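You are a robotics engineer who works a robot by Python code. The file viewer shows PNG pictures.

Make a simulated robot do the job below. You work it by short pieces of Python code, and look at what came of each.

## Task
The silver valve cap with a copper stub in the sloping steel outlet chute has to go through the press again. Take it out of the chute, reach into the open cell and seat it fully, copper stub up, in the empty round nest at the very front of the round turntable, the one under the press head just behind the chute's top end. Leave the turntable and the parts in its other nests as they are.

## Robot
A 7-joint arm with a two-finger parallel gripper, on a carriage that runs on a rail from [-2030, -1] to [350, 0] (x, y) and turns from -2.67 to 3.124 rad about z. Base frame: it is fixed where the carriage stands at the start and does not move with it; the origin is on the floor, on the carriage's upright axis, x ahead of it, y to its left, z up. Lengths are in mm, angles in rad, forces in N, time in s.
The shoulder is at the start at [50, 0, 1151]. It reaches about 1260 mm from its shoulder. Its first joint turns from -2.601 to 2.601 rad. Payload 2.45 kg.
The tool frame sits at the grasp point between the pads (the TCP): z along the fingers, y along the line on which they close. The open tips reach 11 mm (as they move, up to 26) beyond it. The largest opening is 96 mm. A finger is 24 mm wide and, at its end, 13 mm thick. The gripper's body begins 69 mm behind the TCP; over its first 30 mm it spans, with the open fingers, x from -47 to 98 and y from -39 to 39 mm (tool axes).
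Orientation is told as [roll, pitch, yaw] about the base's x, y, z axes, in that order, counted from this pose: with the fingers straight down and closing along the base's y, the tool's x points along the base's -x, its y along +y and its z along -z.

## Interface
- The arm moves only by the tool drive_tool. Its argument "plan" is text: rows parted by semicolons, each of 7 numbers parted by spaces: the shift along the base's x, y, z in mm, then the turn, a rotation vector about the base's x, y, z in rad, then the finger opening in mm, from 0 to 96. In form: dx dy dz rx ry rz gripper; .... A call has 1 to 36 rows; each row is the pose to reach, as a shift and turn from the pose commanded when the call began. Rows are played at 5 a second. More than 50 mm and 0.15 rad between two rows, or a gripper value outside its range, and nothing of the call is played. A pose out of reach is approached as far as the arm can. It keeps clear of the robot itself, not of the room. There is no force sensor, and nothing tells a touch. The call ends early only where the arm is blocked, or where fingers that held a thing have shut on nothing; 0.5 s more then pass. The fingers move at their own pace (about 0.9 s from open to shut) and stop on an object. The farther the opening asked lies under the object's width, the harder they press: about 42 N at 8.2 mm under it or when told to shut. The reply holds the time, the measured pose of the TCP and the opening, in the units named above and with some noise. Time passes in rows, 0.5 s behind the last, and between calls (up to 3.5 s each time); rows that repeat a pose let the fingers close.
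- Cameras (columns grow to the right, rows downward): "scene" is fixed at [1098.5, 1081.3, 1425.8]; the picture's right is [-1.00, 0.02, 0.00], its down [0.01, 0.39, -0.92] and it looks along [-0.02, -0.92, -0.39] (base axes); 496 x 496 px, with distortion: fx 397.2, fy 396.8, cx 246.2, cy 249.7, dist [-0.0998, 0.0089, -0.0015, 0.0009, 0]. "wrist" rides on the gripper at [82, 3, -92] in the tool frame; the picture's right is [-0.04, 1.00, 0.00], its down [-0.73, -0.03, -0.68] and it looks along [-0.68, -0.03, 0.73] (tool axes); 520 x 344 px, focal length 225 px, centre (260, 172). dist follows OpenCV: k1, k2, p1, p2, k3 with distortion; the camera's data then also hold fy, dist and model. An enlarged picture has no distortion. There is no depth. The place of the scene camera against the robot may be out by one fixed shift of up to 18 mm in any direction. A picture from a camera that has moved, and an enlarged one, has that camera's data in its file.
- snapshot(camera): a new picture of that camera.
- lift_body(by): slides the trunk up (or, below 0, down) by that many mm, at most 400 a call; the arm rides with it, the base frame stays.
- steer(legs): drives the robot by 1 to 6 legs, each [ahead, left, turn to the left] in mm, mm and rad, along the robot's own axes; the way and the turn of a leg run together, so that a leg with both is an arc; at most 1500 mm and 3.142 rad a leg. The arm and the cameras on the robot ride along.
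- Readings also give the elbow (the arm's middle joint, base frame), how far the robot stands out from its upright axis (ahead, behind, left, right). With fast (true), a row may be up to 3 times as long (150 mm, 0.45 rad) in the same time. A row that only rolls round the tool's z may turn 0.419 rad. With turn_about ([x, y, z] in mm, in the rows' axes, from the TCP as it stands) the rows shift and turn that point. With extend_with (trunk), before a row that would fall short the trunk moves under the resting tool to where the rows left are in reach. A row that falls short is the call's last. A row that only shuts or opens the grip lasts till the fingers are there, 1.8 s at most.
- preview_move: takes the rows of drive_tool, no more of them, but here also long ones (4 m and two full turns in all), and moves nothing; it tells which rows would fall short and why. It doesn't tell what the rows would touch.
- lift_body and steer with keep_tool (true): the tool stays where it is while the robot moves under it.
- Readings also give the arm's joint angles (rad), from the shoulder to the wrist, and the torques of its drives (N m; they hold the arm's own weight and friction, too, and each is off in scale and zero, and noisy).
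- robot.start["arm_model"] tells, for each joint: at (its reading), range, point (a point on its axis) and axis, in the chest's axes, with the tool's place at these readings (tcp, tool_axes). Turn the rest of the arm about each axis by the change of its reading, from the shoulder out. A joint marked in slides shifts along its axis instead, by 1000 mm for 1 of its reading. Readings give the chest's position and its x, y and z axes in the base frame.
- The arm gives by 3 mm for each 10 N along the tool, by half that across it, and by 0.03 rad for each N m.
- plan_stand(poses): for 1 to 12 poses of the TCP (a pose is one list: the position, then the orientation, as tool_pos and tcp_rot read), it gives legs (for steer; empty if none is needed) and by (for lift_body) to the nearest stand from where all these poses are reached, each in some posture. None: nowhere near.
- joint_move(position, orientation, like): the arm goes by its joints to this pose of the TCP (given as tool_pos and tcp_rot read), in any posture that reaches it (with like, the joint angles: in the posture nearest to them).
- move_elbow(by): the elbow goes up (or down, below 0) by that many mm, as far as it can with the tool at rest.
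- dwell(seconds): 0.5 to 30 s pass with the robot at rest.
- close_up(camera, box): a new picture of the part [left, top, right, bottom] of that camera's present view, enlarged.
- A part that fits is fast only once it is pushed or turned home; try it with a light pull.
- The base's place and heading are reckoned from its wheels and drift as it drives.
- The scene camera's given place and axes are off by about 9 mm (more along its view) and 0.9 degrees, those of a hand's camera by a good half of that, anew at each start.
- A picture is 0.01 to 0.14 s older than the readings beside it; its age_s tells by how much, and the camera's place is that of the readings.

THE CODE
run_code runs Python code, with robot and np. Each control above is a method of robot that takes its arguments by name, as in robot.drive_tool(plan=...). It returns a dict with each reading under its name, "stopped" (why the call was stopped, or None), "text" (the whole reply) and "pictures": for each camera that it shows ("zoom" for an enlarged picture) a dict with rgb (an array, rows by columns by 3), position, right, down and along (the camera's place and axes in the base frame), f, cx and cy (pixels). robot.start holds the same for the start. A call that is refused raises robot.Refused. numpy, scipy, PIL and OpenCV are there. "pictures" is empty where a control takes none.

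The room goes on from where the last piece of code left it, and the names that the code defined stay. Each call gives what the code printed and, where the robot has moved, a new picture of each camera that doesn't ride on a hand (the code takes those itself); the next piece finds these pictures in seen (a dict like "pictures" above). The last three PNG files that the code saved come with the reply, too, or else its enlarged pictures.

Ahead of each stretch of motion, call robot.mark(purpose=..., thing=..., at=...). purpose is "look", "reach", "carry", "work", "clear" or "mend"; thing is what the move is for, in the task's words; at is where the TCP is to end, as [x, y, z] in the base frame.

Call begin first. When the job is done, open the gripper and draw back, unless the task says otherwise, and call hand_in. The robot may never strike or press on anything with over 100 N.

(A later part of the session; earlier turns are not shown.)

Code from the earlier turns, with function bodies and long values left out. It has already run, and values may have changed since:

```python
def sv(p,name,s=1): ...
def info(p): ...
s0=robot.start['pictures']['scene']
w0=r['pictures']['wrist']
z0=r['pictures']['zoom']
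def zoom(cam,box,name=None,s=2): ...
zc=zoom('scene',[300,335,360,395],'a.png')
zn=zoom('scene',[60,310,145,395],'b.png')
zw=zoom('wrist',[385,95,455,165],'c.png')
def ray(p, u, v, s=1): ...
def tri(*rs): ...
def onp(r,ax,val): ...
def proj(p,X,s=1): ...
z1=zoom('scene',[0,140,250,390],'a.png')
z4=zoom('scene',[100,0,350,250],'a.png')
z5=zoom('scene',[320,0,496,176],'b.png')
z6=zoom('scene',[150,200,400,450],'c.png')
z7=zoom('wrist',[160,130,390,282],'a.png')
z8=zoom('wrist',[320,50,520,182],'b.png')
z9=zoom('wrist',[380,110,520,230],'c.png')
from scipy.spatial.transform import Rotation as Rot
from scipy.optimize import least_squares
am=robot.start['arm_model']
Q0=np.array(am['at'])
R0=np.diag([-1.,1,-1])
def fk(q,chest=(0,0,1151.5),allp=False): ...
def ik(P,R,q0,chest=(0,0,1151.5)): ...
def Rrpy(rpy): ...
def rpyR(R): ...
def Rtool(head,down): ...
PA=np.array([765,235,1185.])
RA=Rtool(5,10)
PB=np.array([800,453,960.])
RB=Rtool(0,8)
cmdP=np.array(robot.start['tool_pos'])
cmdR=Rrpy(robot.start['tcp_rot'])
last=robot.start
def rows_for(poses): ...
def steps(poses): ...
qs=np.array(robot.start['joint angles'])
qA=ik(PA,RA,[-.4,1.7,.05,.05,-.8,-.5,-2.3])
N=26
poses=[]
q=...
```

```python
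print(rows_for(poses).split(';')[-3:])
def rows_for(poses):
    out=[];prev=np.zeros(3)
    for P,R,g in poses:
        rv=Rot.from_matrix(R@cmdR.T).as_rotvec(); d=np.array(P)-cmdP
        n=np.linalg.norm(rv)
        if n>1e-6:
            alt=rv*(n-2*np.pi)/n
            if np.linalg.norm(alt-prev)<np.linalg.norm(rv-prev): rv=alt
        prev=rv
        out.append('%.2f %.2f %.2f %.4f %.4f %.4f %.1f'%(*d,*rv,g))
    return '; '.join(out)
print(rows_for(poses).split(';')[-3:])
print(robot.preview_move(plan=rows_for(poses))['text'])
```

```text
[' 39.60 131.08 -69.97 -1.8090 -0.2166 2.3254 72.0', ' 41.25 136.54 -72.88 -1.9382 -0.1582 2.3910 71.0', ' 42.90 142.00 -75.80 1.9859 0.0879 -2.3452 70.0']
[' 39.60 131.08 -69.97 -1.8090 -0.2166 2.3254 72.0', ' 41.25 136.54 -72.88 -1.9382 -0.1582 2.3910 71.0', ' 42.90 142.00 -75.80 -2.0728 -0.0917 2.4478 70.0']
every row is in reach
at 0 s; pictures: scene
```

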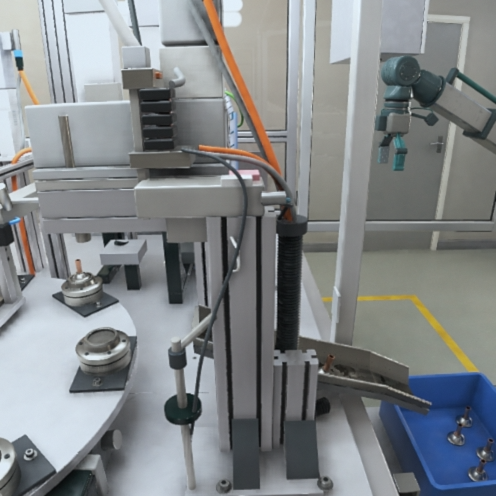

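```python
def go(poses,**k):
    global cmdP,cmdR,last
    r=robot.drive_tool(plan=rows_for(poses),**k); last=r
    cmdP,cmdR=np.array(poses[-1][0],float),poses[-1][1]
    print(r['text']); print('stopped',r['stopped'],'err',(np.array(r['tool_pos'])-cmdP).round(1),Rot.from_matrix(Rrpy(r['tcp_rot'])@cmdR.T).as_rotvec().round(3))
    return r
robot.mark(purpose='reach',thing='silver valve cap in the outlet chute',at=[928,453,920])
rA=go(poses)
r=robot.snapshot(camera='wrist'); wA=r['pictures']['wrist']; sv(wA,'a.png',2); print(info(wA))
```

```text
t: 5.7
tool_pos: [764.6, 233.2, 1184.6]
tcp_rot: [-0.009, 1.391, -3.063]
width: 69.5
joint angles: [-0.405, 1.702, 0.045, 0.045, -0.803, -0.445, -2.328]
joint torques: [-0.05, 24.69, 5.08, 3.7, -0.43, 1.33, -0.2]
elbow: [464.7, 178.5, 1210.0]
joints allow a turn about the tool's z of: [5.236, -0.698]
trunk travel left (down, up): [-656.0, 54.0]
robot x, y, heading: [-1.4, -0.2, -0.002]
stands out: [792.0, 2240.0, 329.0, 218.0]
chest position: [1.0, 0.3, 1152.1]
chest axes: [[1.0, 0.0, 0.0], [0.0, 1.0, 0.0001], [0.0, -0.0001, 1.0]]
stopped None err [-0.4 -1.8 -0.4] [0.001 0.005 0.   ]
{'position': array([ 689.1,  223.4, 1282.6]), 'right': array([ 0.0786, -0.996 , -0.0425]), 'down': array([-0.7982, -0.0374, -0.6012]), 'along': array([ 0.5972,  0.0812, -0.798 ]), 'f': 225.3, 'cx': 260.0, 'cy': 172.0, 'age_s': 0.115}
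at 6 s; pictures: scene, a.png
```

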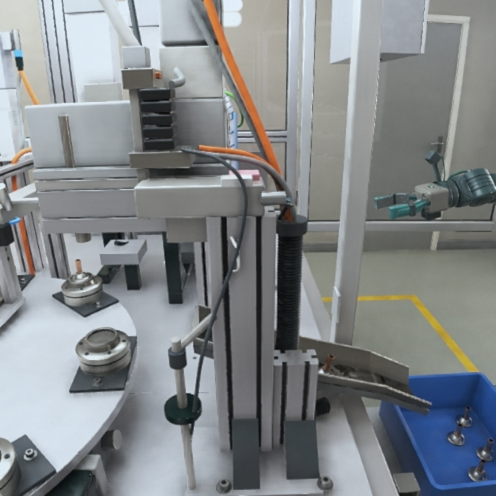

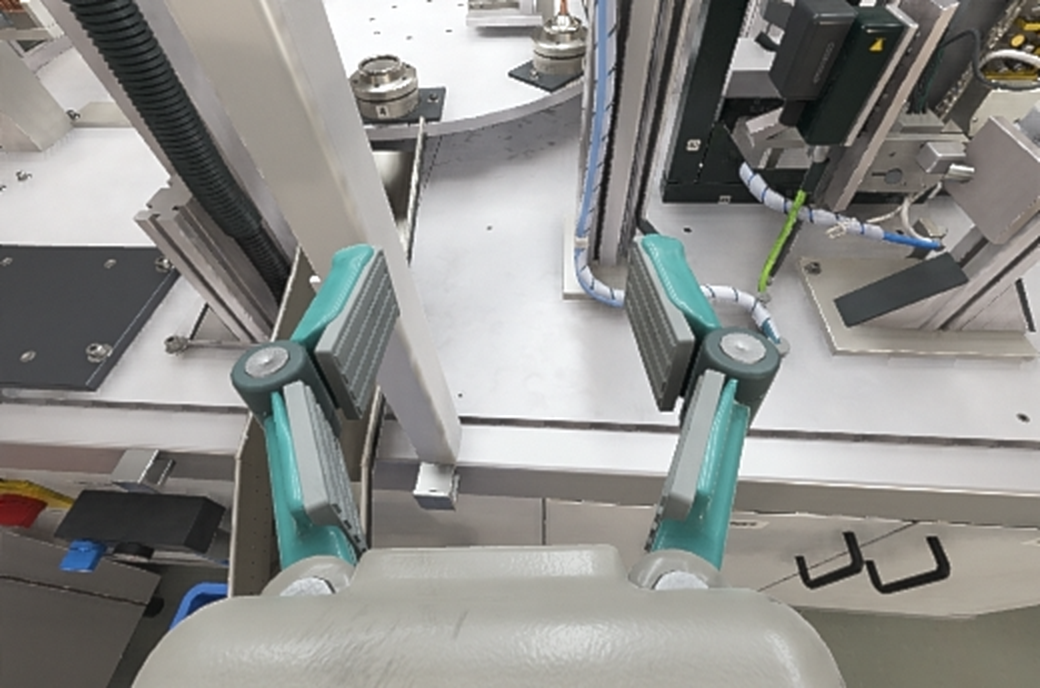

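```python
a1=zoom('wrist',[150,10,240,70],'a.png')
a2=zoom('wrist',[170,0,400,152],'b.png')
a3=zoom('scene',[366,125,496,255],'c.png')
```

```text
at 6 s; pictures: a.png, b.png, c.png
```

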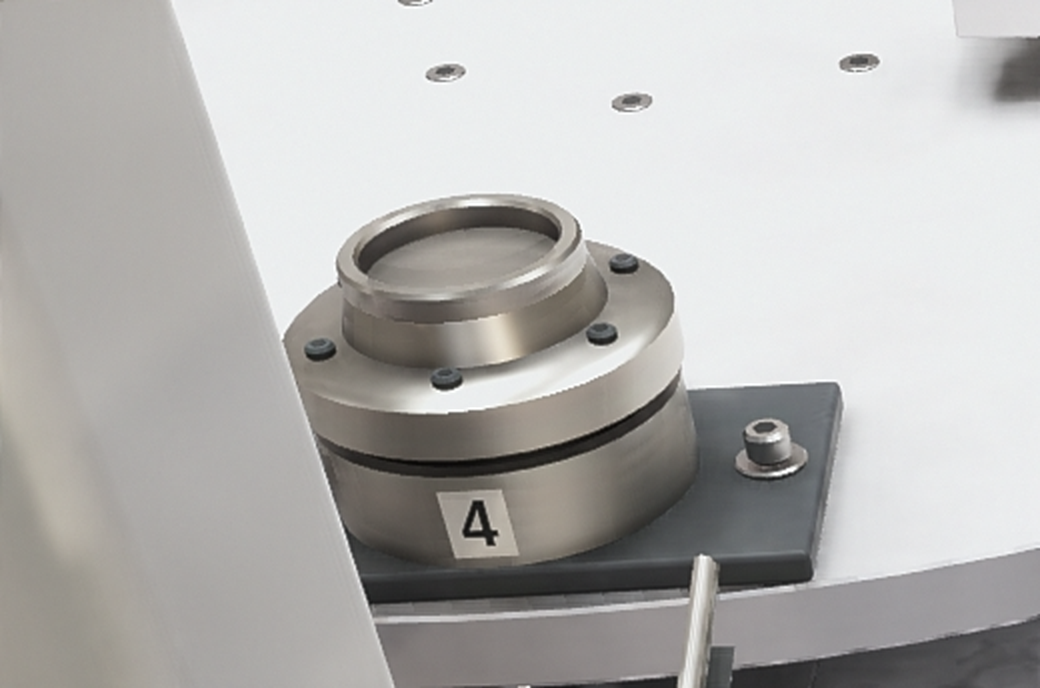

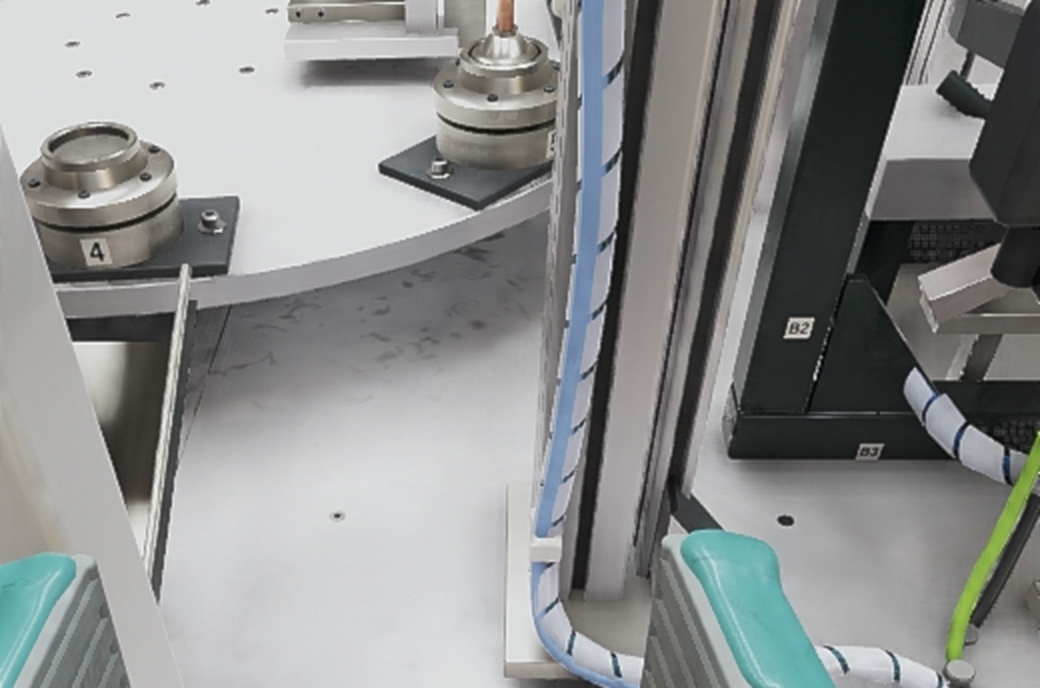

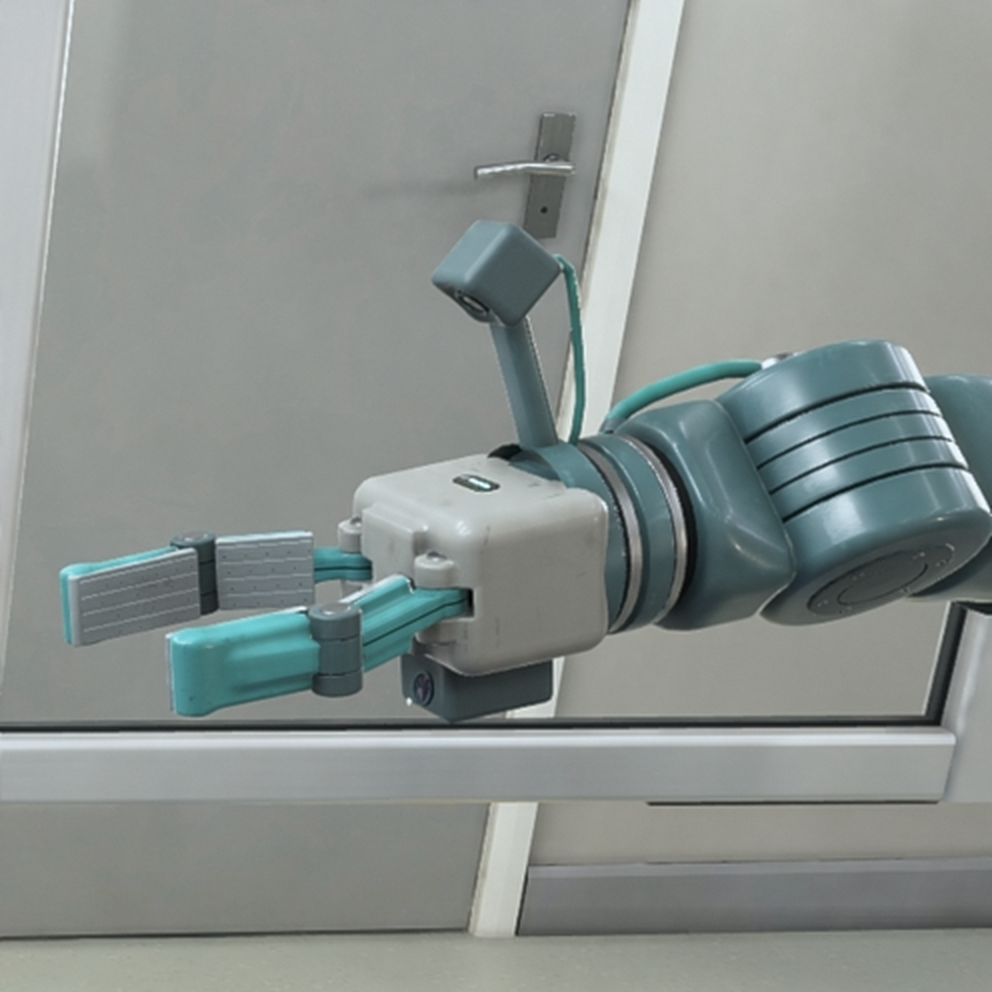

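```python
a4=zoom('wrist',[20,80,190,192],'a.png')
a5=zoom('wrist',[150,160,300,260],'b.png')
a6=zoom('scene',[160,330,360,496],'c.png')
```

```text
at 6 s; pictures: a.png, b.png, c.png
```

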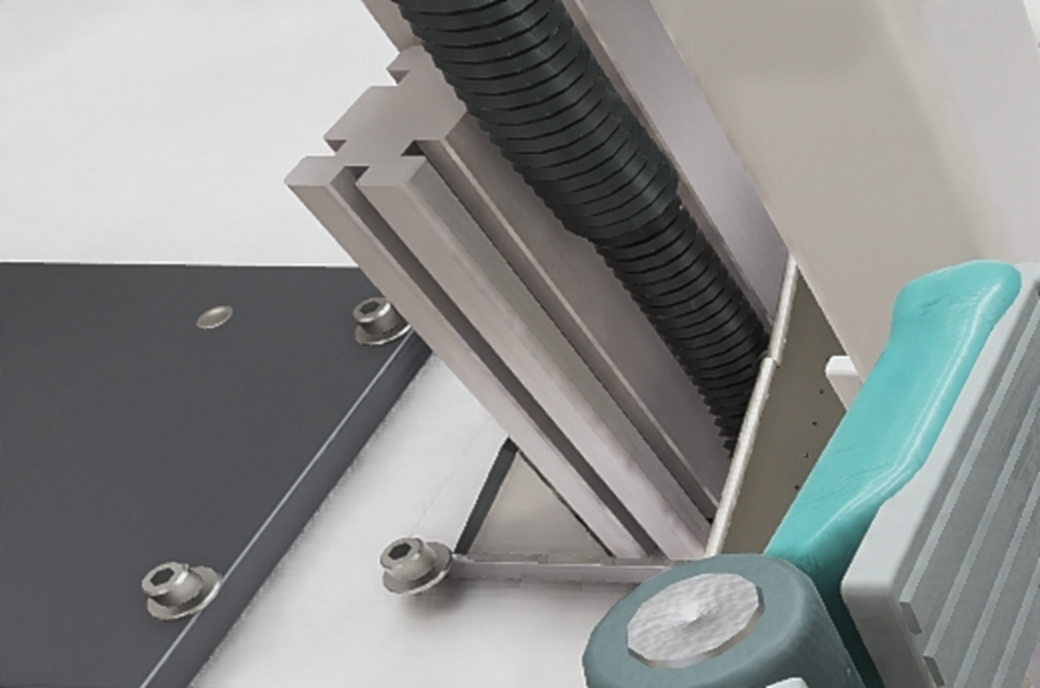

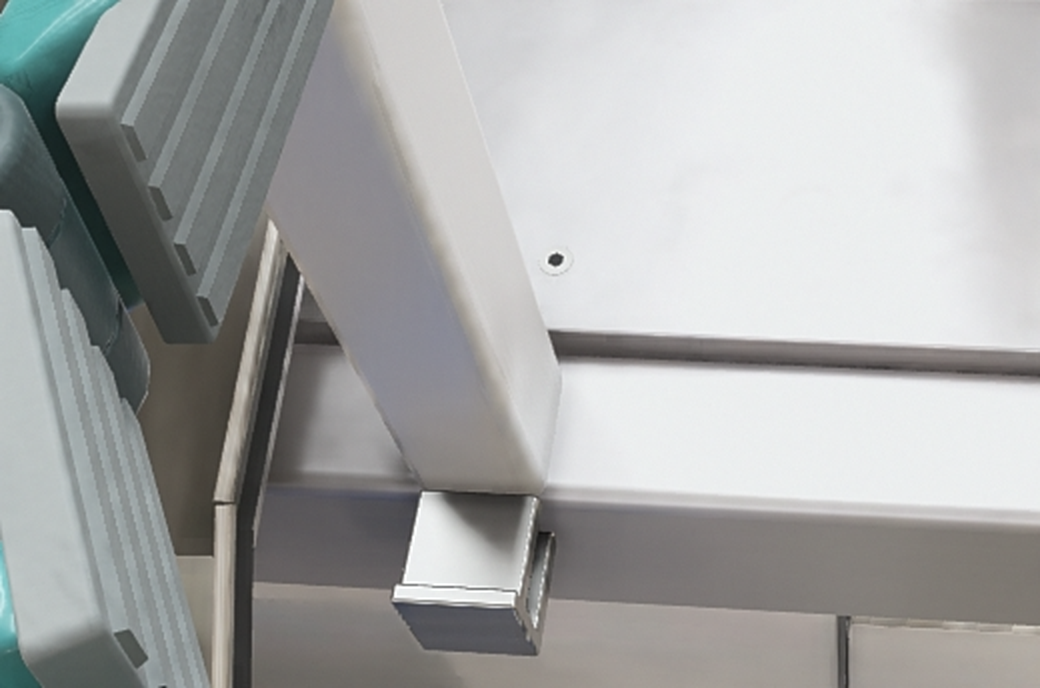

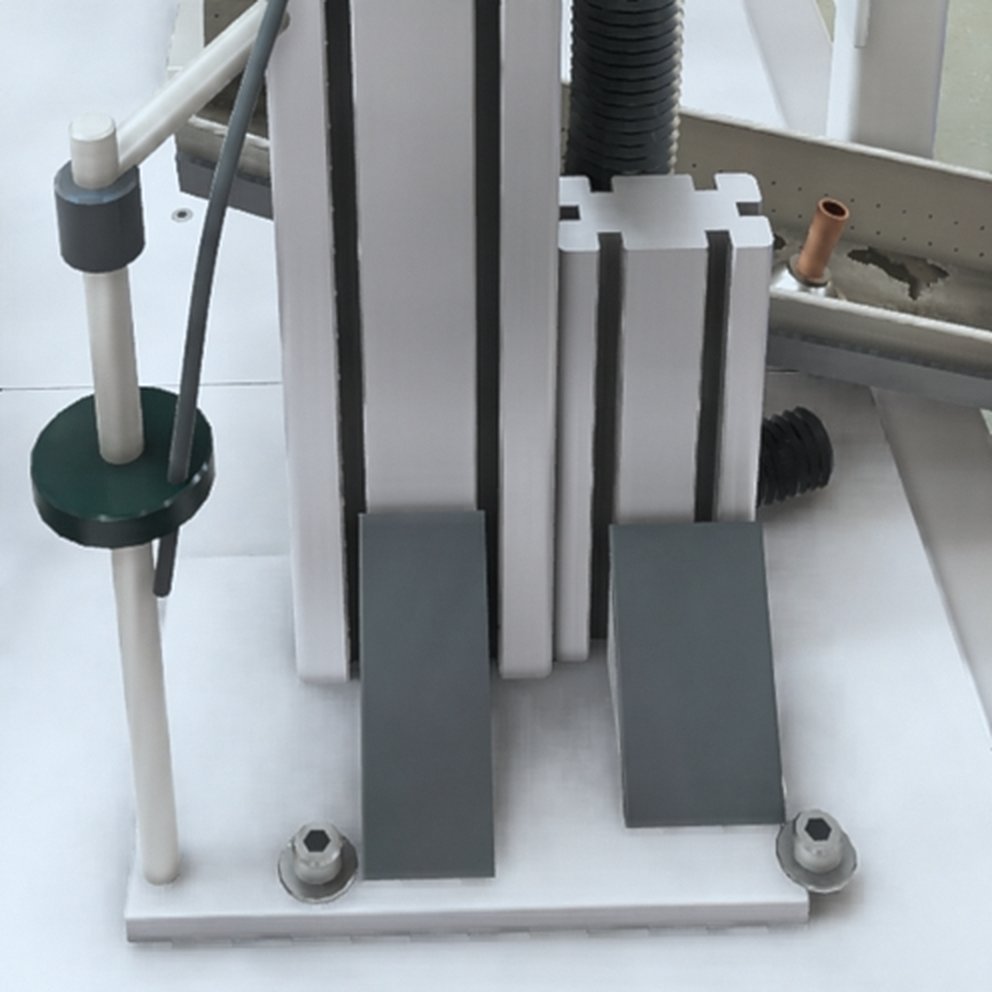

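```python
views={'0':(np.array(robot.start['tool_pos']),Rrpy(robot.start['tcp_rot'])),'A':(np.array(rA['tool_pos']),Rrpy(rA['tcp_rot']))}
def camR(p): return np.c_[p['right'],p['down'],p['along']]
def nrm(p,u,v,s):
    o,d=ray(p,u,v,s); c=np.linalg.solve(camR(p),d); return c[:2]/c[2]
Tm=[(views[k][1].T@(p['position']-views[k][0]),views[k][1].T@camR(p)) for k,p in (('0',w0),('A',wA))]
print(Tm)
tm=np.mean([t[0] for t in Tm],0); Rm=Rot.from_matrix([t[1] for t in Tm]).mean().as_matrix()
Rs=Rot.from_matrix(camR(s0)).as_matrix(); ts=s0['position']
obs=[]  # name, view ('S' or key), xy, sigma(rad)
def ob(n,v,p,u,w,s=2,sg=2.0): obs.append((n,v,nrm(p,u,w,s),max(sg/s/p['f'],0.0006)))
def many(n,*l,sg=2.0):
    for v,p,u,w in l: ob(n,v,p,u,w,2,sg)
many('stubtop',('S',zc,509,350),('0',zw,581,369))
many('kinkfar',('S',z0,540,364),('0',z8,452,155),('A',a5,225,503),sg=3)
many('kinknear',('S',z0,654,586),('0',z8,765,145),sg=3)
many('endfar',('S',z0,780,470),('0',w0,818,22),sg=3)
many('endnear',('S',z0,926,700),('0',w0,949,22),sg=3)
many('prof1',('S',a6,771,246),('0',z9,1002,418),('A',a4,286,183),sg=3)
many('prof2',('S',a6,755,174),('0',z9,897,420),('A',a4,405,185),sg=4)
many('bolt',('S',a6,818,829),('0',z9,886,123),('A',a4,401,551))
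many('scr1',('0',z8,178,340),('0',z9,90,30),('A',a5,556,260))
many('scr2',('0',z7,783,280),('A',a2,337,516),('S',a6,181,214))
many('n1',('S',zn,752,343),('A',a1,446,374)); many('n2',('S',zn,584,478),('A',a1,319,344)); many('n3',('S',zn,676,235),('A',a1,601,328),sg=3)
many('nplate',('S',zn,897,294),('A',a1,812,556),sg=4)
many('nest',('S',zn,495,302),('A',a1,459,245),sg=4)
many('p2a',('S',z1,358,682),('A',a2,380,160),sg=3);many('p2b',('S',z1,494,622),('A',a2,479,200),sg=3);many('p2bolt',('S',z1,414,633),('A',a2,438,164))
many('B2',('0',z7,408,445),('A',a2,798,327));many('B3',('0',z7,326,352),('A',a2,869,452));many('hole',('0',z7,397,291),('A',a2,786,520))
many('colplate',('0',z7,654,155),('A',a2,505,662),sg=3);many('clip',('0',z7,635,250),('A',a2,545,548),sg=4)
many('post1',('0',z8,200,180),('A',a5,545,492),sg=6);many('post2',('0',z8,288,178),('A',a5,420,487),sg=6);many('post3',('0',z8,181,268),('A',a5,562,385),sg=10)
many('brk',('0',z8,316,97),('A',a5,392,600),sg=3)
many('chutetopfar',('S',z6,200,404),('A',a1,705,558),sg=4)
many('T:A:pinL',('S',a3,337,609),('A',a4,695,618));many('T:A:pinR',('S',a3,192,540),('A',wA,741,347))
lens=[('A',nrm(a3,468,303,2)),('0',nrm(z5,570,708,2))]
extra=[]
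def BA(verbose=True):
    global cal,pts
    names=sorted(set(o[0] for o in obs)); vk=list(views)
    def cams(x):
        C={'S':(ts+x[0:3],Rot.from_rotvec(x[3:6]).as_matrix()@Rs)};T={}
        for i,k in enumerate(vk):
            e=x[12+6*i:18+6*i]; P=views[k][0]+e[:3]; R=Rot.from_rotvec(e[3:]).as_matrix()@views[k][1]; T[k]=(P,R)
            C[k]=(P+R@(tm+x[6:9]),R@Rot.from_rotvec(x[9:12]).as_matrix()@Rm)
        return C,T
    n0=12+6*len(vk); x0=np.zeros(n0+3*len(names)); C,T=cams(x0)
    for j,n in enumerate(names):
        rs=[]
        for o in obs:
            if o[0]==n:
                d=C[o[1]][1]@np.r_[o[2],1]; rs.append((C[o[1]][0],d/np.linalg.norm(d)))
        x0[n0+3*j:n0+3*j+3]=tri(*rs)[0]
    sig=np.r_[[14,18,14],[.016]*3,[4]*3,[.009]*3,np.tile([.4]*3+[.0015]*3,len(vk))]
    def f(x):
        C,T=cams(x);r=[];X={n:x[n0+3*j:n0+3*j+3] for j,n in enumerate(names)}
        for n,v,xy,s in obs:
            c=C[v][1].T@(X[n]-C[v][0]); r+=list((c[:2]/c[2]-xy)/s)
        for k,xy in lens:
            c=C['S'][1].T@(T[k][0]+T[k][1]@tm-C['S'][0]); r+=list((c[:2]/c[2]-xy)/0.005)
        for n in names:
            if n.endswith('pinL'):
                k=n.split(':')[1]; a=T[k][1].T@(X[n]-T[k][0]); b=T[k][1].T@(X[n[:-1]+'R']-T[k][0])
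                r+=[(a[0]-b[0])/.3,(a[1]+b[1])/.4,(a[2]-b[2])/.4,(a[0]-13.5)/1.5]
        for e in extra: r+=list(e(X,C,T))
        return np.r_[r,x[:n0]/sig]
    s=least_squares(f,x0,x_scale=np.r_[sig,np.ones(3*len(names))*3],loss='soft_l1',f_scale=2)
    x=s.x; C,T=cams(x); cov=np.linalg.pinv(s.jac.T@s.jac); sd=np.sqrt(np.diag(cov))
    cal=dict(x=x,C=C,T=T); pts={n:x[n0+3*j:n0+3*j+3] for j,n in enumerate(names)}
    print('cost',round(s.cost,1),'scene',x[:3].round(1),x[3:6].round(4),'wrist',x[6:9].round(1),x[9:12].round(4)); print('sd',sd[:12].round(4))
    if verbose:
        for j,n in enumerate(names):
            print(n,pts[n].round(1),sd[n0+3*j:n0+3*j+3].round(1),[(o[1],round(float(np.hypot(*s.fun[2*i:2*i+2])),1)) for i,o in enumerate(obs) if o[0]==n], (T[n.split(':')[1]][1].T@(pts[n]-T[n.split(':')[1]][0])).round(1) if n.startswith('T:') else '')
BA()
def fix(p,v):
    q=dict(p); t,R=cal['C'][v]; q['position']=t; q['right'],q['down'],q['along']=R.T; return q
```

```text
[(array([ 81.16599024,   2.19303319, -93.0321054 ]), array([[-4.06163555e-02, -7.32648094e-01, -6.79327510e-01],
       [ 9.99201135e-01, -3.02201509e-02, -2.71333302e-02],
       [-6.35323283e-04, -6.79864349e-01,  7.33316799e-01]])), (array([ 82.8227327 ,   3.01094288, -92.36676443]), array([[-0.04178636, -0.73433468, -0.67752916],
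       [ 0.99912591, -0.031487  , -0.02744819],
       [-0.00123474, -0.67802993,  0.73501437]]))]
cost 13.1 scene [ 4.  -0.9 -3.6] [-0.0234 -0.007   0.0075] wrist [-5.4  3.5  3.3] [-0.003  -0.003  -0.0013]
sd [6.3119e+00 9.8293e+00 4.7277e+00 4.7000e-03 2.9000e-03 4.5000e-03
 1.5097e+00 3.9010e-01 2.0404e+00 3.0000e-03 2.2000e-03 3.6000e-03]
B2 [1290.6   43.4  937.1] [9.8 2.5 6. ] [('0', 0.5), ('A', 0.4)] 
B3 [1287.6  -23.9  852.1] [10.1  3.5  7.6] [('0', 0.3), ('A', 0.2)] 
T:A:pinL [ 738.9  278.8 1202.6] [1.7 1.  1.5] [('S', 1.1), ('A', 0.1)] [ 13.6 -47.7 -24.5]
T:A:pinR [ 747.2  183.8 1202.1] [1.7 0.9 1.5] [('S', 1.4), ('A', 0.1)] [ 13.5  47.7 -24.4]
bolt [978.  667.8 875.2] [3.8 5.1 4.6] [('S', 0.1), ('0', 1.1), ('A', 0.8)] 
brk [823.8 350.7 851.5] [3.3 3.4 8.8] [('0', 0.2), ('A', 0.1)] 
chutetopfar [1190.2  379.3 1026.2] [5.8 2.5 3.2] [('S', 0.6), ('A', 0.2)] 
clip [1104.4  194.9  922.4] [12.1  1.8 10.8] [('0', 0.2), ('A', 0.2)] 
colplate [1080.8  213.   861.7] [ 9.5  1.7 10.3] [('0', 0.1), ('A', 0.0)] 
endfar [726.6 370.  847.9] [2.3 3.4 4.7] [('S', 0.5), ('0', 1.0)] 
endnear [728.1 489.1 850.4] [2.4 4.  4.8] [('S', 0.2), ('0', 0.4)] 
hole [1225.    36.9  845.4] [8.9 2.5 7.5] [('0', 0.4), ('A', 0.4)] 
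kinkfar [828.  381.6 906.2] [2.1 2.2 4. ] [('S', 0.1), ('0', 0.3), ('A', 0.3)] 
kinknear [828.1 497.  906.4] [2.5 3.5 4.1] [('S', 0.4), ('0', 0.4)] 
n1 [1320.4  473.4 1005. ] [6.9 3.4 3.4] [('S', 0.2), ('A', 0.2)] 
n2 [1337.   509.4 1004.9] [7.1 3.8 3.5] [('S', 0.2), ('A', 0.2)] 
n3 [1342.4  441.  1005.3] [7.1 3.2 3.4] [('S', 0.2), ('A', 0.2)] 
nest [1360.   477.5 1016.9] [7.3 3.6 3.4] [('S', 0.3), ('A', 0.4)] 
nplate [1320.7  393.8  961. ] [6.9 2.8 3.8] [('S', 0.3), ('A', 0.4)] 
p2a [1461.4  311.1  963. ] [8.6 3.1 4.2] [('S', 0.5), ('A', 0.6)] 
p2b [1401.6  239.6  962.5] [8.  2.7 4.1] [('S', 0.4), ('A', 0.3)] 
p2bolt [1441.1  268.3  969.9] [8.3 2.5 3.9] [('S', 0.5), ('A', 0.5)] 
post1 [858.6 314.  847.4] [ 6.5  4.7 15.7] [('0', 0.1), ('A', 0.1)] 
post2 [856.9 349.8 851.3] [ 6.9  6.3 16.6] [('0', 0.2), ('A', 0.1)] 
post3 [892.6 313.3 851.4] [12.9  7.9 26.4] [('0', 0.9), ('A', 0.6)] 
prof1 [ 988.6  593.  1039.5] [3.8 4.3 3.1] [('S', 0.1), ('0', 0.6), ('A', 0.5)] 
prof2 [ 987.3  555.7 1040.1] [3.8 4.  3.1] [('S', 0.2), ('0', 0.5), ('A', 0.4)] 
scr1 [933.  321.6 852.2] [3.5 2.  5.6] [('0', 0.1), ('0', 0.1), ('A', 0.1)] 
scr2 [1215.5  322.6  851.9] [5.7 2.1 4.7] [('0', 0.7), ('A', 0.6), ('S', 0.1)] 
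stubtop [929.2 446.1 942.1] [2.9 2.9 3.6] [('S', 0.8), ('0', 0.7)]
at 6 s; pictures: none, as the robot has not moved
```

```python
Z1=fix(z1,'S');Z4=fix(z4,'S');ZN=fix(zn,'S');ZC=fix(zc,'S')
print('press cyl',[onp(ray(Z1,u,v,2),1,477) for u,v in ((357,395),(328,395),(386,395))])
for y in (250,480,520,540,560):
    print(y,'plate',[onp(ray(Z1,u,v,2),1,y) for u,v in ((203,371),(676,362),(195,315))],'block',[onp(ray(Z1,u,v,2),1,y) for u,v in ((683,403),(830,402))])
for y in (560,600,640,680):
    print(y,'slide',[onp(ray(Z1,u,v,2),1,y) for u,v in ((568,312),(556,203))],'block',[onp(ray(Z1,u,v,2),1,y) for u,v in ((683,403),(830,402))])
print('ring',[onp(ray(ZN,u,v,2),2,1017) for u,v in ((332,335),(657,268),(305,340),(682,262))])
b1=zoom('scene',[55,250,115,310],'a.png')
b2=zoom('scene',[25,160,145,280],'b.png')
b3=zoom('scene',[130,170,250,290],'c.png')
```

```text
press cyl [array([1361.5,  477. , 1203. ]), array([1373.8,  477. , 1203.2]), array([1349.1,  477. , 1202.8])]
250 plate [array([1546.1,  250. , 1136.7]), array([1269.3,  250. , 1138.7]), array([1543.9,  250. , 1170.9])] block [array([1267.3,  250. , 1113. ]), array([1180. ,  250. , 1112.5])]
480 plate [array([1423.3,  480. , 1215.8]), array([1223.1,  480. , 1217.2]), array([1421.7,  480. , 1240.5])] block [array([1221.6,  480. , 1198.6]), array([1158.5,  480. , 1198.2])]
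520 plate [array([1401.9,  520. , 1229.5]), array([1215.1,  520. , 1230.9]), array([1400.4,  520. , 1252.6])] block [array([1213.7,  520. , 1213.5]), array([1154.8,  520. , 1213.2])]
540 plate [array([1391.2,  540. , 1236.4]), array([1211. ,  540. , 1237.7]), array([1389.8,  540. , 1258.7])] block [array([1209.7,  540. , 1221. ]), array([1152.9,  540. , 1220.6])]
560 plate [array([1380.5,  560. , 1243.3]), array([1207. ,  560. , 1244.6]), array([1379.1,  560. , 1264.7])] block [array([1205.7,  560. , 1228.4]), array([1151.1,  560. , 1228.1])]
560 slide [array([1244.5,  560. , 1264.2]), array([1244.4,  560. , 1304.4])] block [array([1205.7,  560. , 1228.4]), array([1151.1,  560. , 1228.1])]
600 slide [array([1233.6,  600. , 1276.4]), array([1233.5,  600. , 1313.4])] block [array([1197.8,  600. , 1243.3]), array([1147.3,  600. , 1243. ])]
640 slide [array([1222.7,  640. , 1288.5]), array([1222.6,  640. , 1322.5])] block [array([1189.9,  640. , 1258.2]), array([1143.6,  640. , 1257.9])]
680 slide [array([1211.8,  680. , 1300.6]), array([1211.7,  680. , 1331.5])] block [array([1181.9,  680. , 1273.1]), array([1139.9,  680. , 1272.8])]
ring [array([1383.2,  486.7, 1017. ]), array([1335.9,  468.8, 1017. ]), array([1387.1,  488. , 1017. ]), array([1332.3,  467.2, 1017. ])]
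at 6 s; pictures: a.png, b.png, c.png
```

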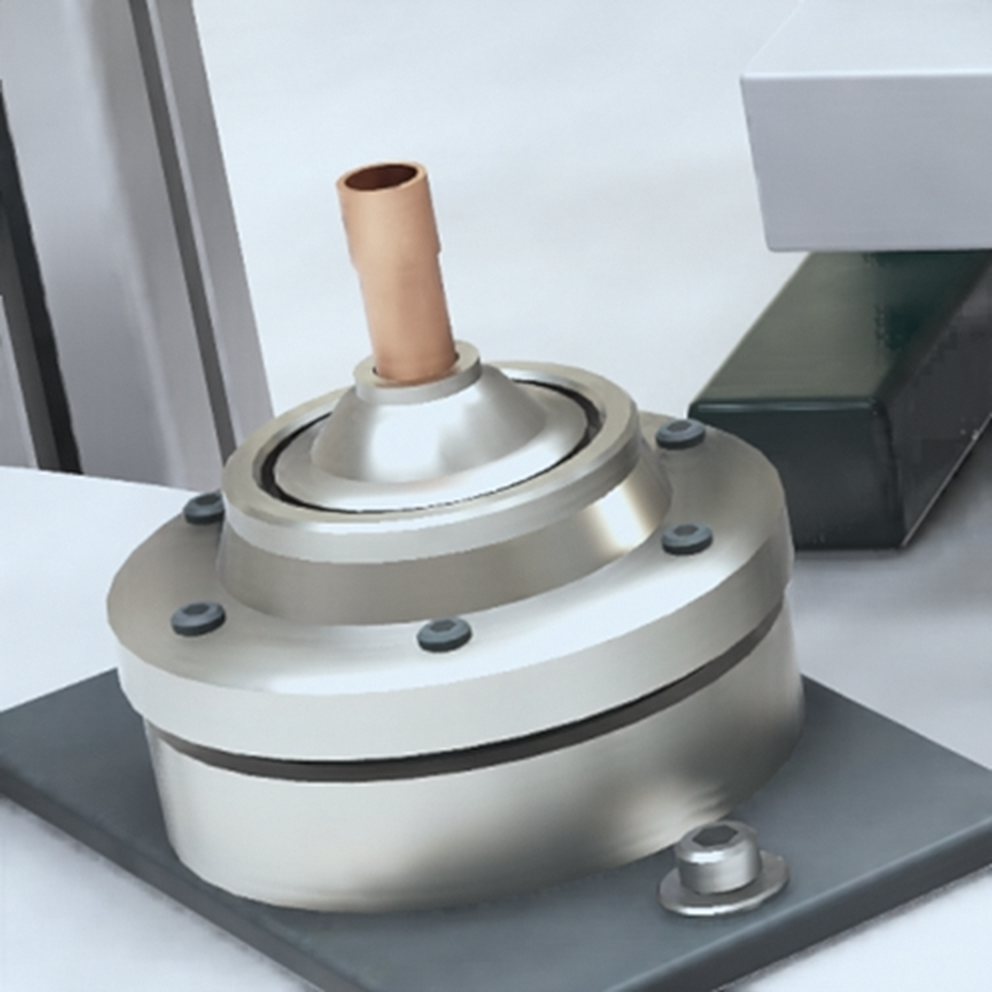

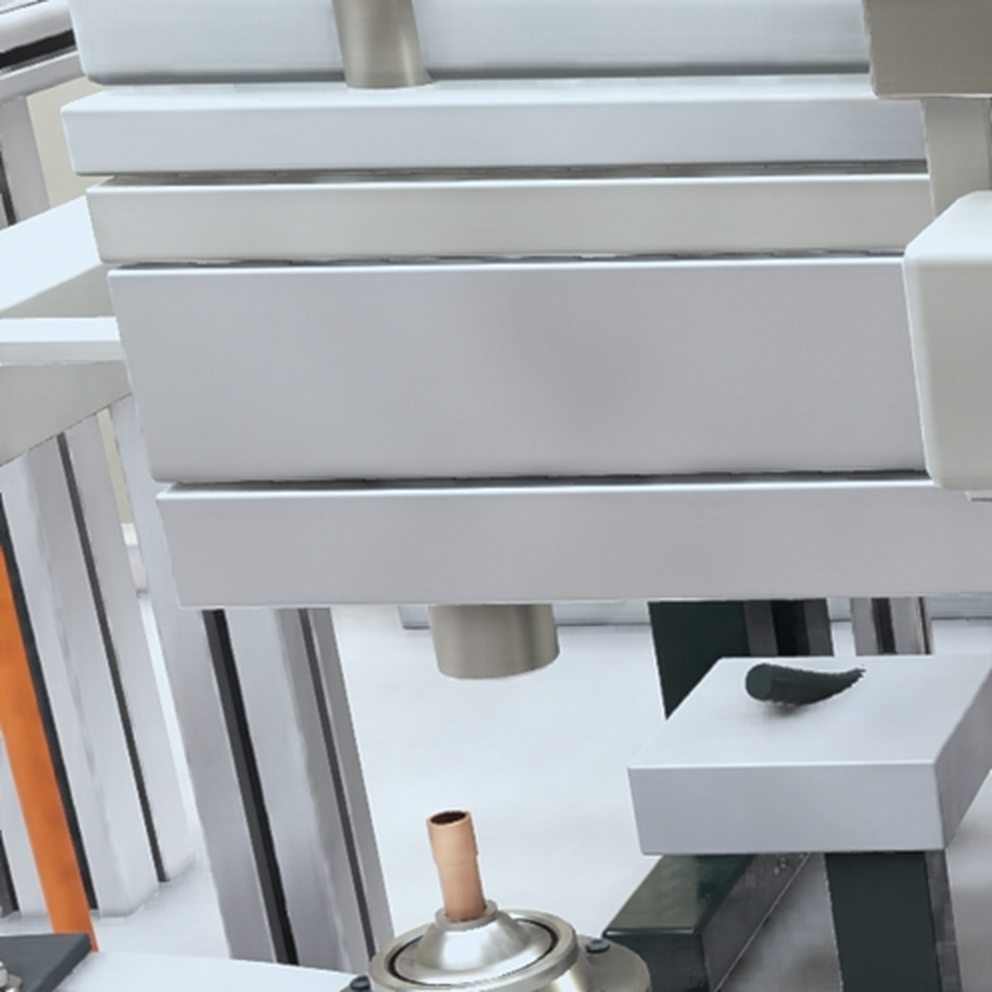

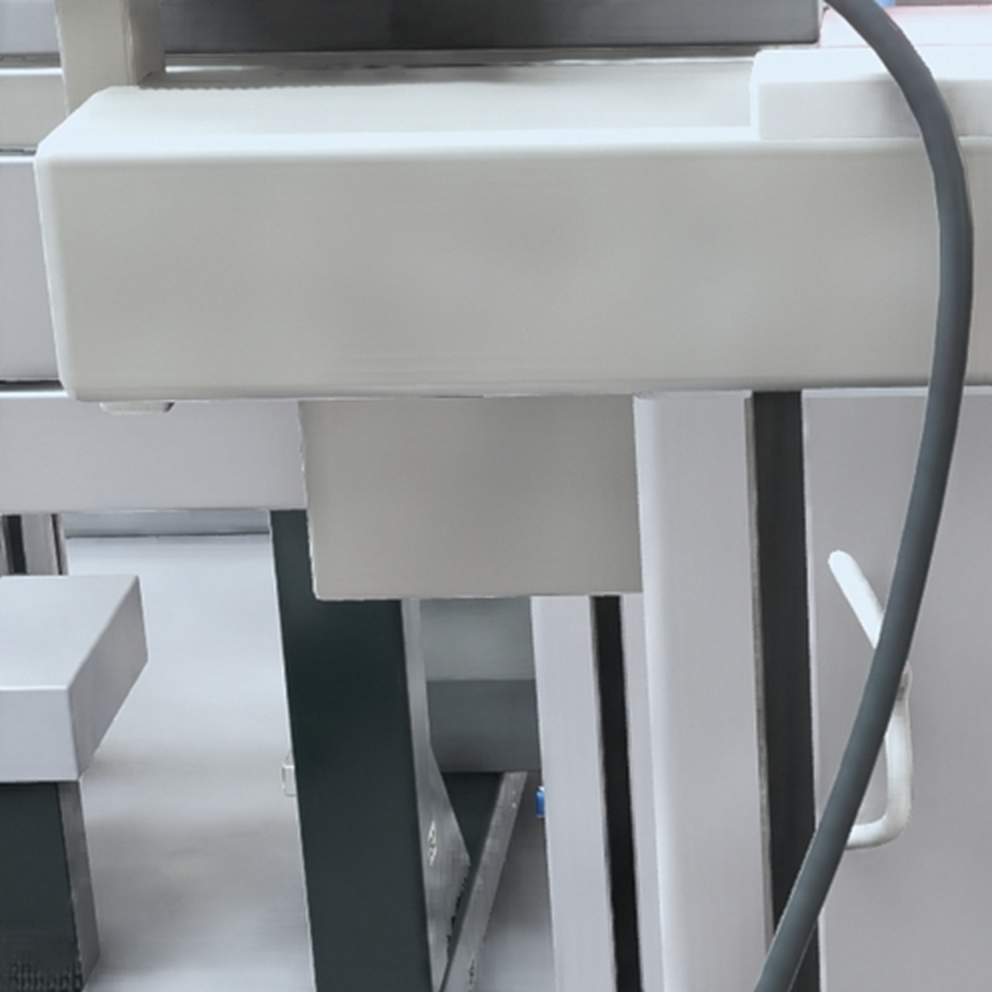

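```python
B1=fix(b1,'S')
c2=onp(ray(B1,428,443,2),2,1017); print('nest2',c2)
def zon(r,c):
    o,d=r; t=((c[:2]-o[:2])@d[:2])/(d[:2]@d[:2]); return (o+t*d).round(1)
print('top',zon(ray(B1,381,178,2),c2),'collar',zon(ray(B1,417,366,2),c2),'step',zon(ray(B1,396,256,2),c2))
print('rim',[np.linalg.norm(onp(ray(B1,u,v,2),2,z)[:2]-c2[:2]).round(1) for u,v,z in ((273,478,1015),(587,421,1015),(260,473,1017),(600,414,1017))])
boxes={'post':([855,310,800],[899,354,2000]),'colR':([1090,120,850],[1200,205,1500]),'colL':([985,505,850],[1150,640,1400]),
 'beam':([1100,120,1200],[1220,520,1400]),'plate':([1200,400,1218],[1425,540,1400]),'ram':([1347,464,1200],[1374,491,1230]),
 'table':([855,-600,700],[2200,1200,855]),'turn':([1312,200,930],[1900,800,963]),'nest':([1313,430,960],[1408,525,1006]),'bin':([400,250,600],[790,700,830])}
for x0 in range(730,1190,20):
    zt=np.interp(x0+20,[727,828,1020,1190],[850,907,958,1027])
    boxes['wR%d'%x0]=([x0,378,zt-70],[x0+20,384,zt]); boxes['wL%d'%x0]=([x0,494,zt-70],[x0+20,500,zt]); boxes['fl%d'%x0]=([x0,378,zt-70],[x0+20,500,zt-46])
def boxpts(lo,hi,n=5):
    g=np.stack(np.meshgrid(*[np.linspace(a,b,n) for a,b in zip(lo,hi)]),-1).reshape(-1,3); return g
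def body(P,R,g,sh,cap=None):
    parts={}
    h=g/2
    f=np.r_[boxpts([-12,h,-25],[12,h+13,25]),boxpts([-14,h,-70],[14,max(h+21,35),-15])]
    parts['fing']=(np.r_[f,f*[1,-1,1]],0)
    parts['body']=(boxpts([-30,-39,-125],[30,39,-69]),0); parts['lowbox']=(boxpts([-47,-22,-112],[-28,22,-69]),0)
    parts['cam']=(boxpts([75,-18,-125],[116,22,-80]),0)
    parts['neck']=(np.c_[np.zeros((5,2)),np.linspace(-130,-190,5)],40); parts['wrist']=(np.array([[0,0,-216.5]]),54)
    out={k:(P+v@R.T,r) for k,(v,r) in parts.items()}
    W=P-216.5*R[:,2]; d=W-sh; L=np.linalg.norm(d); d/=L; up=np.array([0,0,1.])-d*d[2]; up/=np.linalg.norm(up); sd=np.cross(up,d)
    B=np.c_[-d,sd,up]
    def seg(a,b,w,lo,hi): return W+np.stack(np.meshgrid(np.arange(a,b,10),[-w,0,w],[lo,0,hi]),-1).reshape(-1,3)@B.T
    out['arm']=(np.r_[seg(30,95,42,-42,42),seg(95,130,42,-42,80),seg(130,L,50,-50,80)],0)
    if cap is not None: out['cap']=(P+cap@R.T,0)
    return out
def clear(P,R,g,sh,cap=None,n=3):
    res={}
    for k,(X,r) in body(P,R,g,np.array(sh,float),cap).items():
        for b,(lo,hi) in boxes.items():
            dd=np.linalg.norm(np.maximum(0,np.maximum(np.array(lo)-X,X-np.array(hi))),axis=1).min()-r
            key=k+'-'+b.rstrip('0123456789'); res[key]=min(res.get(key,1e9),dd)
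    return [(k,int(v)) for k,v in sorted(res.items(),key=lambda t:t[1])[:n]]
from scipy.spatial.transform import Slerp
def bez(C,s):
    C=[np.array(c,float) for c in C]
    while len(C)>1: C=[a+(b-a)*s for a,b in zip(C,C[1:])]
    return C[0]
def path(C,R1,g0,g1,N,ease=True):
    sl=Slerp([0,1],Rot.from_matrix([cmdR,R1])); C=[cmdP]+list(C)
    ss=np.linspace(0,1,200); X=np.array([bez(C,s) for s in ss]); L=np.r_[0,np.cumsum(np.linalg.norm(np.diff(X,axis=0),axis=1))]; L=L/max(L[-1],1e-9)
    o=[]
    for i in range(1,N+1):
        t=i/N; t=0.5*t+0.5*(3*t*t-2*t**3) if ease else t
        o.append((bez(C,np.interp(t,L,ss) if i<N else 1),sl(min(t,1)).as_matrix(),g0+(g1-g0)*t))
    return o
PB=np.array([850,439,962.]);RB=Rtool(5,7)
poses=path([(770,400,1130),(780,434,1000),PB],RB,70,42,13)
for P,R,g in poses: print(P.round(),clear(P,R,g,[50,0,1151]))
print(steps(poses)); print(robot.preview_move(plan=rows_for(poses))['text'])
```

```text
nest2 [1492.   226.4 1017. ]
top [1491.8  226.3 1060.9] collar [1491.6  226.2 1029.8] step [1491.7  226.3 1048.1]
rim [np.float64(22.2), np.float64(22.8), np.float64(23.6), np.float64(24.6)]
[ 765.  250. 1180.] [('fing-post', 67), ('cam-post', 157), ('body-post', 157)]
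[ 766.  270. 1172.] [('fing-post', 65), ('cam-post', 152), ('body-post', 155)]
[ 767.  292. 1160.] [('fing-post', 64), ('cam-post', 148), ('body-post', 152)]
[ 769.  317. 1146.] [('fing-post', 61), ('cam-post', 145), ('body-post', 148)]
[ 771.  342. 1128.] [('fing-post', 54), ('cam-post', 142), ('body-post', 144)]
[ 775.  365. 1106.] [('fing-post', 50), ('cam-post', 139), ('body-post', 140)]
[ 780.  387. 1081.] [('fing-post', 45), ('cam-post', 135), ('body-post', 135)]
[ 786.  404. 1055.] [('fing-post', 41), ('fing-wR', 127), ('body-post', 129)]
[ 796.  418. 1029.] [('fing-post', 41), ('fing-wR', 99), ('fing-wL', 108)]
[ 808.  428. 1005.] [('fing-post', 43), ('fing-wR', 74), ('fing-wL', 80)]
[822. 434. 985.] [('fing-post', 47), ('fing-wR', 54), ('fing-wL', 57)]
[837. 438. 971.] [('fing-wR', 39), ('fing-wL', 40), ('fing-post', 48)]
[850. 439. 962.] [('fing-wL', 30), ('fing-wR', 32), ('lowbox-wR', 39)]
[(16.0, 0.002), (21.1, 0.003), (25.3, 0.004), (28.6, 0.004), (30.9, 0.005), (32.3, 0.005), (32.8, 0.005), (32.3, 0.005), (30.9, 0.005), (28.6, 0.004), (25.3, 0.004), (21.1, 0.003), (16.0, 0.002)]
every row is in reach
at 6 s; pictures: scene
```

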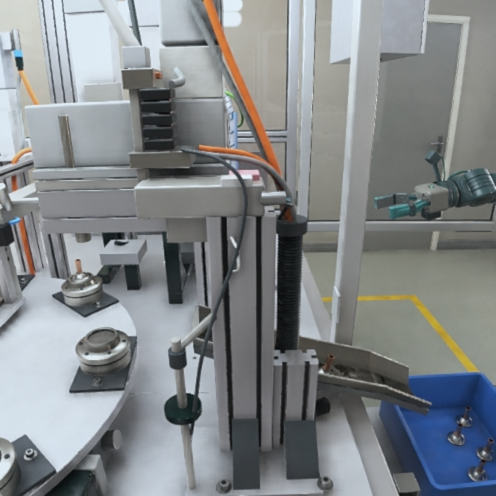

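```python
robot.mark(purpose='reach',thing='silver valve cap in the outlet chute',at=[921,445,933])
rB=go(poses)
def avgpose(n=8):
    Ps=[];Rs_=[]
    for i in range(n):
        r=robot.snapshot(camera='wrist'); p=r['pictures']['wrist']
        if 'tool_pos' in r: Ps.append(r['tool_pos']);Rs_.append(Rrpy(r['tcp_rot']))
        else:
            R=Rot.from_matrix(camR(p)).as_matrix()@Rm.T; Rs_.append(R);Ps.append(p['position']-R@tm)
    print(list(r.keys()),np.std(Ps,0).round(2))
    return np.mean(Ps,0),Rot.from_matrix(Rs_).mean().as_matrix(),p
P,R,wB=avgpose(); print(P,rpyR(R)); views['B']=(P,R)
sv(wB,'a.png',2)
u,v=proj(wB,[935,446,915]); print(u,v)
c1=zoom('wrist',[int(u-68),int(v-45),int(u+68),int(v+45)],'b.png')
c2=zoom('scene',[310,300,430,420],'c.png')
```

```text
t: 8.8
tool_pos: [850.6, 438.8, 961.7]
tcp_rot: [-0.029, 1.446, -3.085]
width: 42.7
joint angles: [-0.621, 1.349, 0.14, 0.14, -1.7, -0.534, -1.344]
joint torques: [-0.49, 31.65, -11.23, -8.52, -0.57, -0.16, -0.23]
elbow: [556.5, 362.6, 1009.2]
joints allow a turn about the tool's z of: [4.363, -1.571]
trunk travel left (down, up): [-656.0, 54.0]
robot x, y, heading: [-1.4, -0.2, -0.002]
stands out: [880.0, 2240.0, 479.0, 219.0]
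chest position: [1.1, 0.5, 1152.1]
chest axes: [[1.0, 0.0, -0.0001], [0.0, 1.0, -0.0001], [0.0001, 0.0001, 1.0]]
stopped None err [ 0.6 -0.2 -0.3] [ 0.003  0.003 -0.002]
['stopped', 'text', 'taken', 'pictures'] [0. 0. 0.]
[851.49833598 438.2391358  961.05452427] [-0.03183731  1.44395958 -3.0838974 ]
262.0785994552313 132.4006688436373
at 9 s; pictures: scene, a.png, b.png, c.png
```

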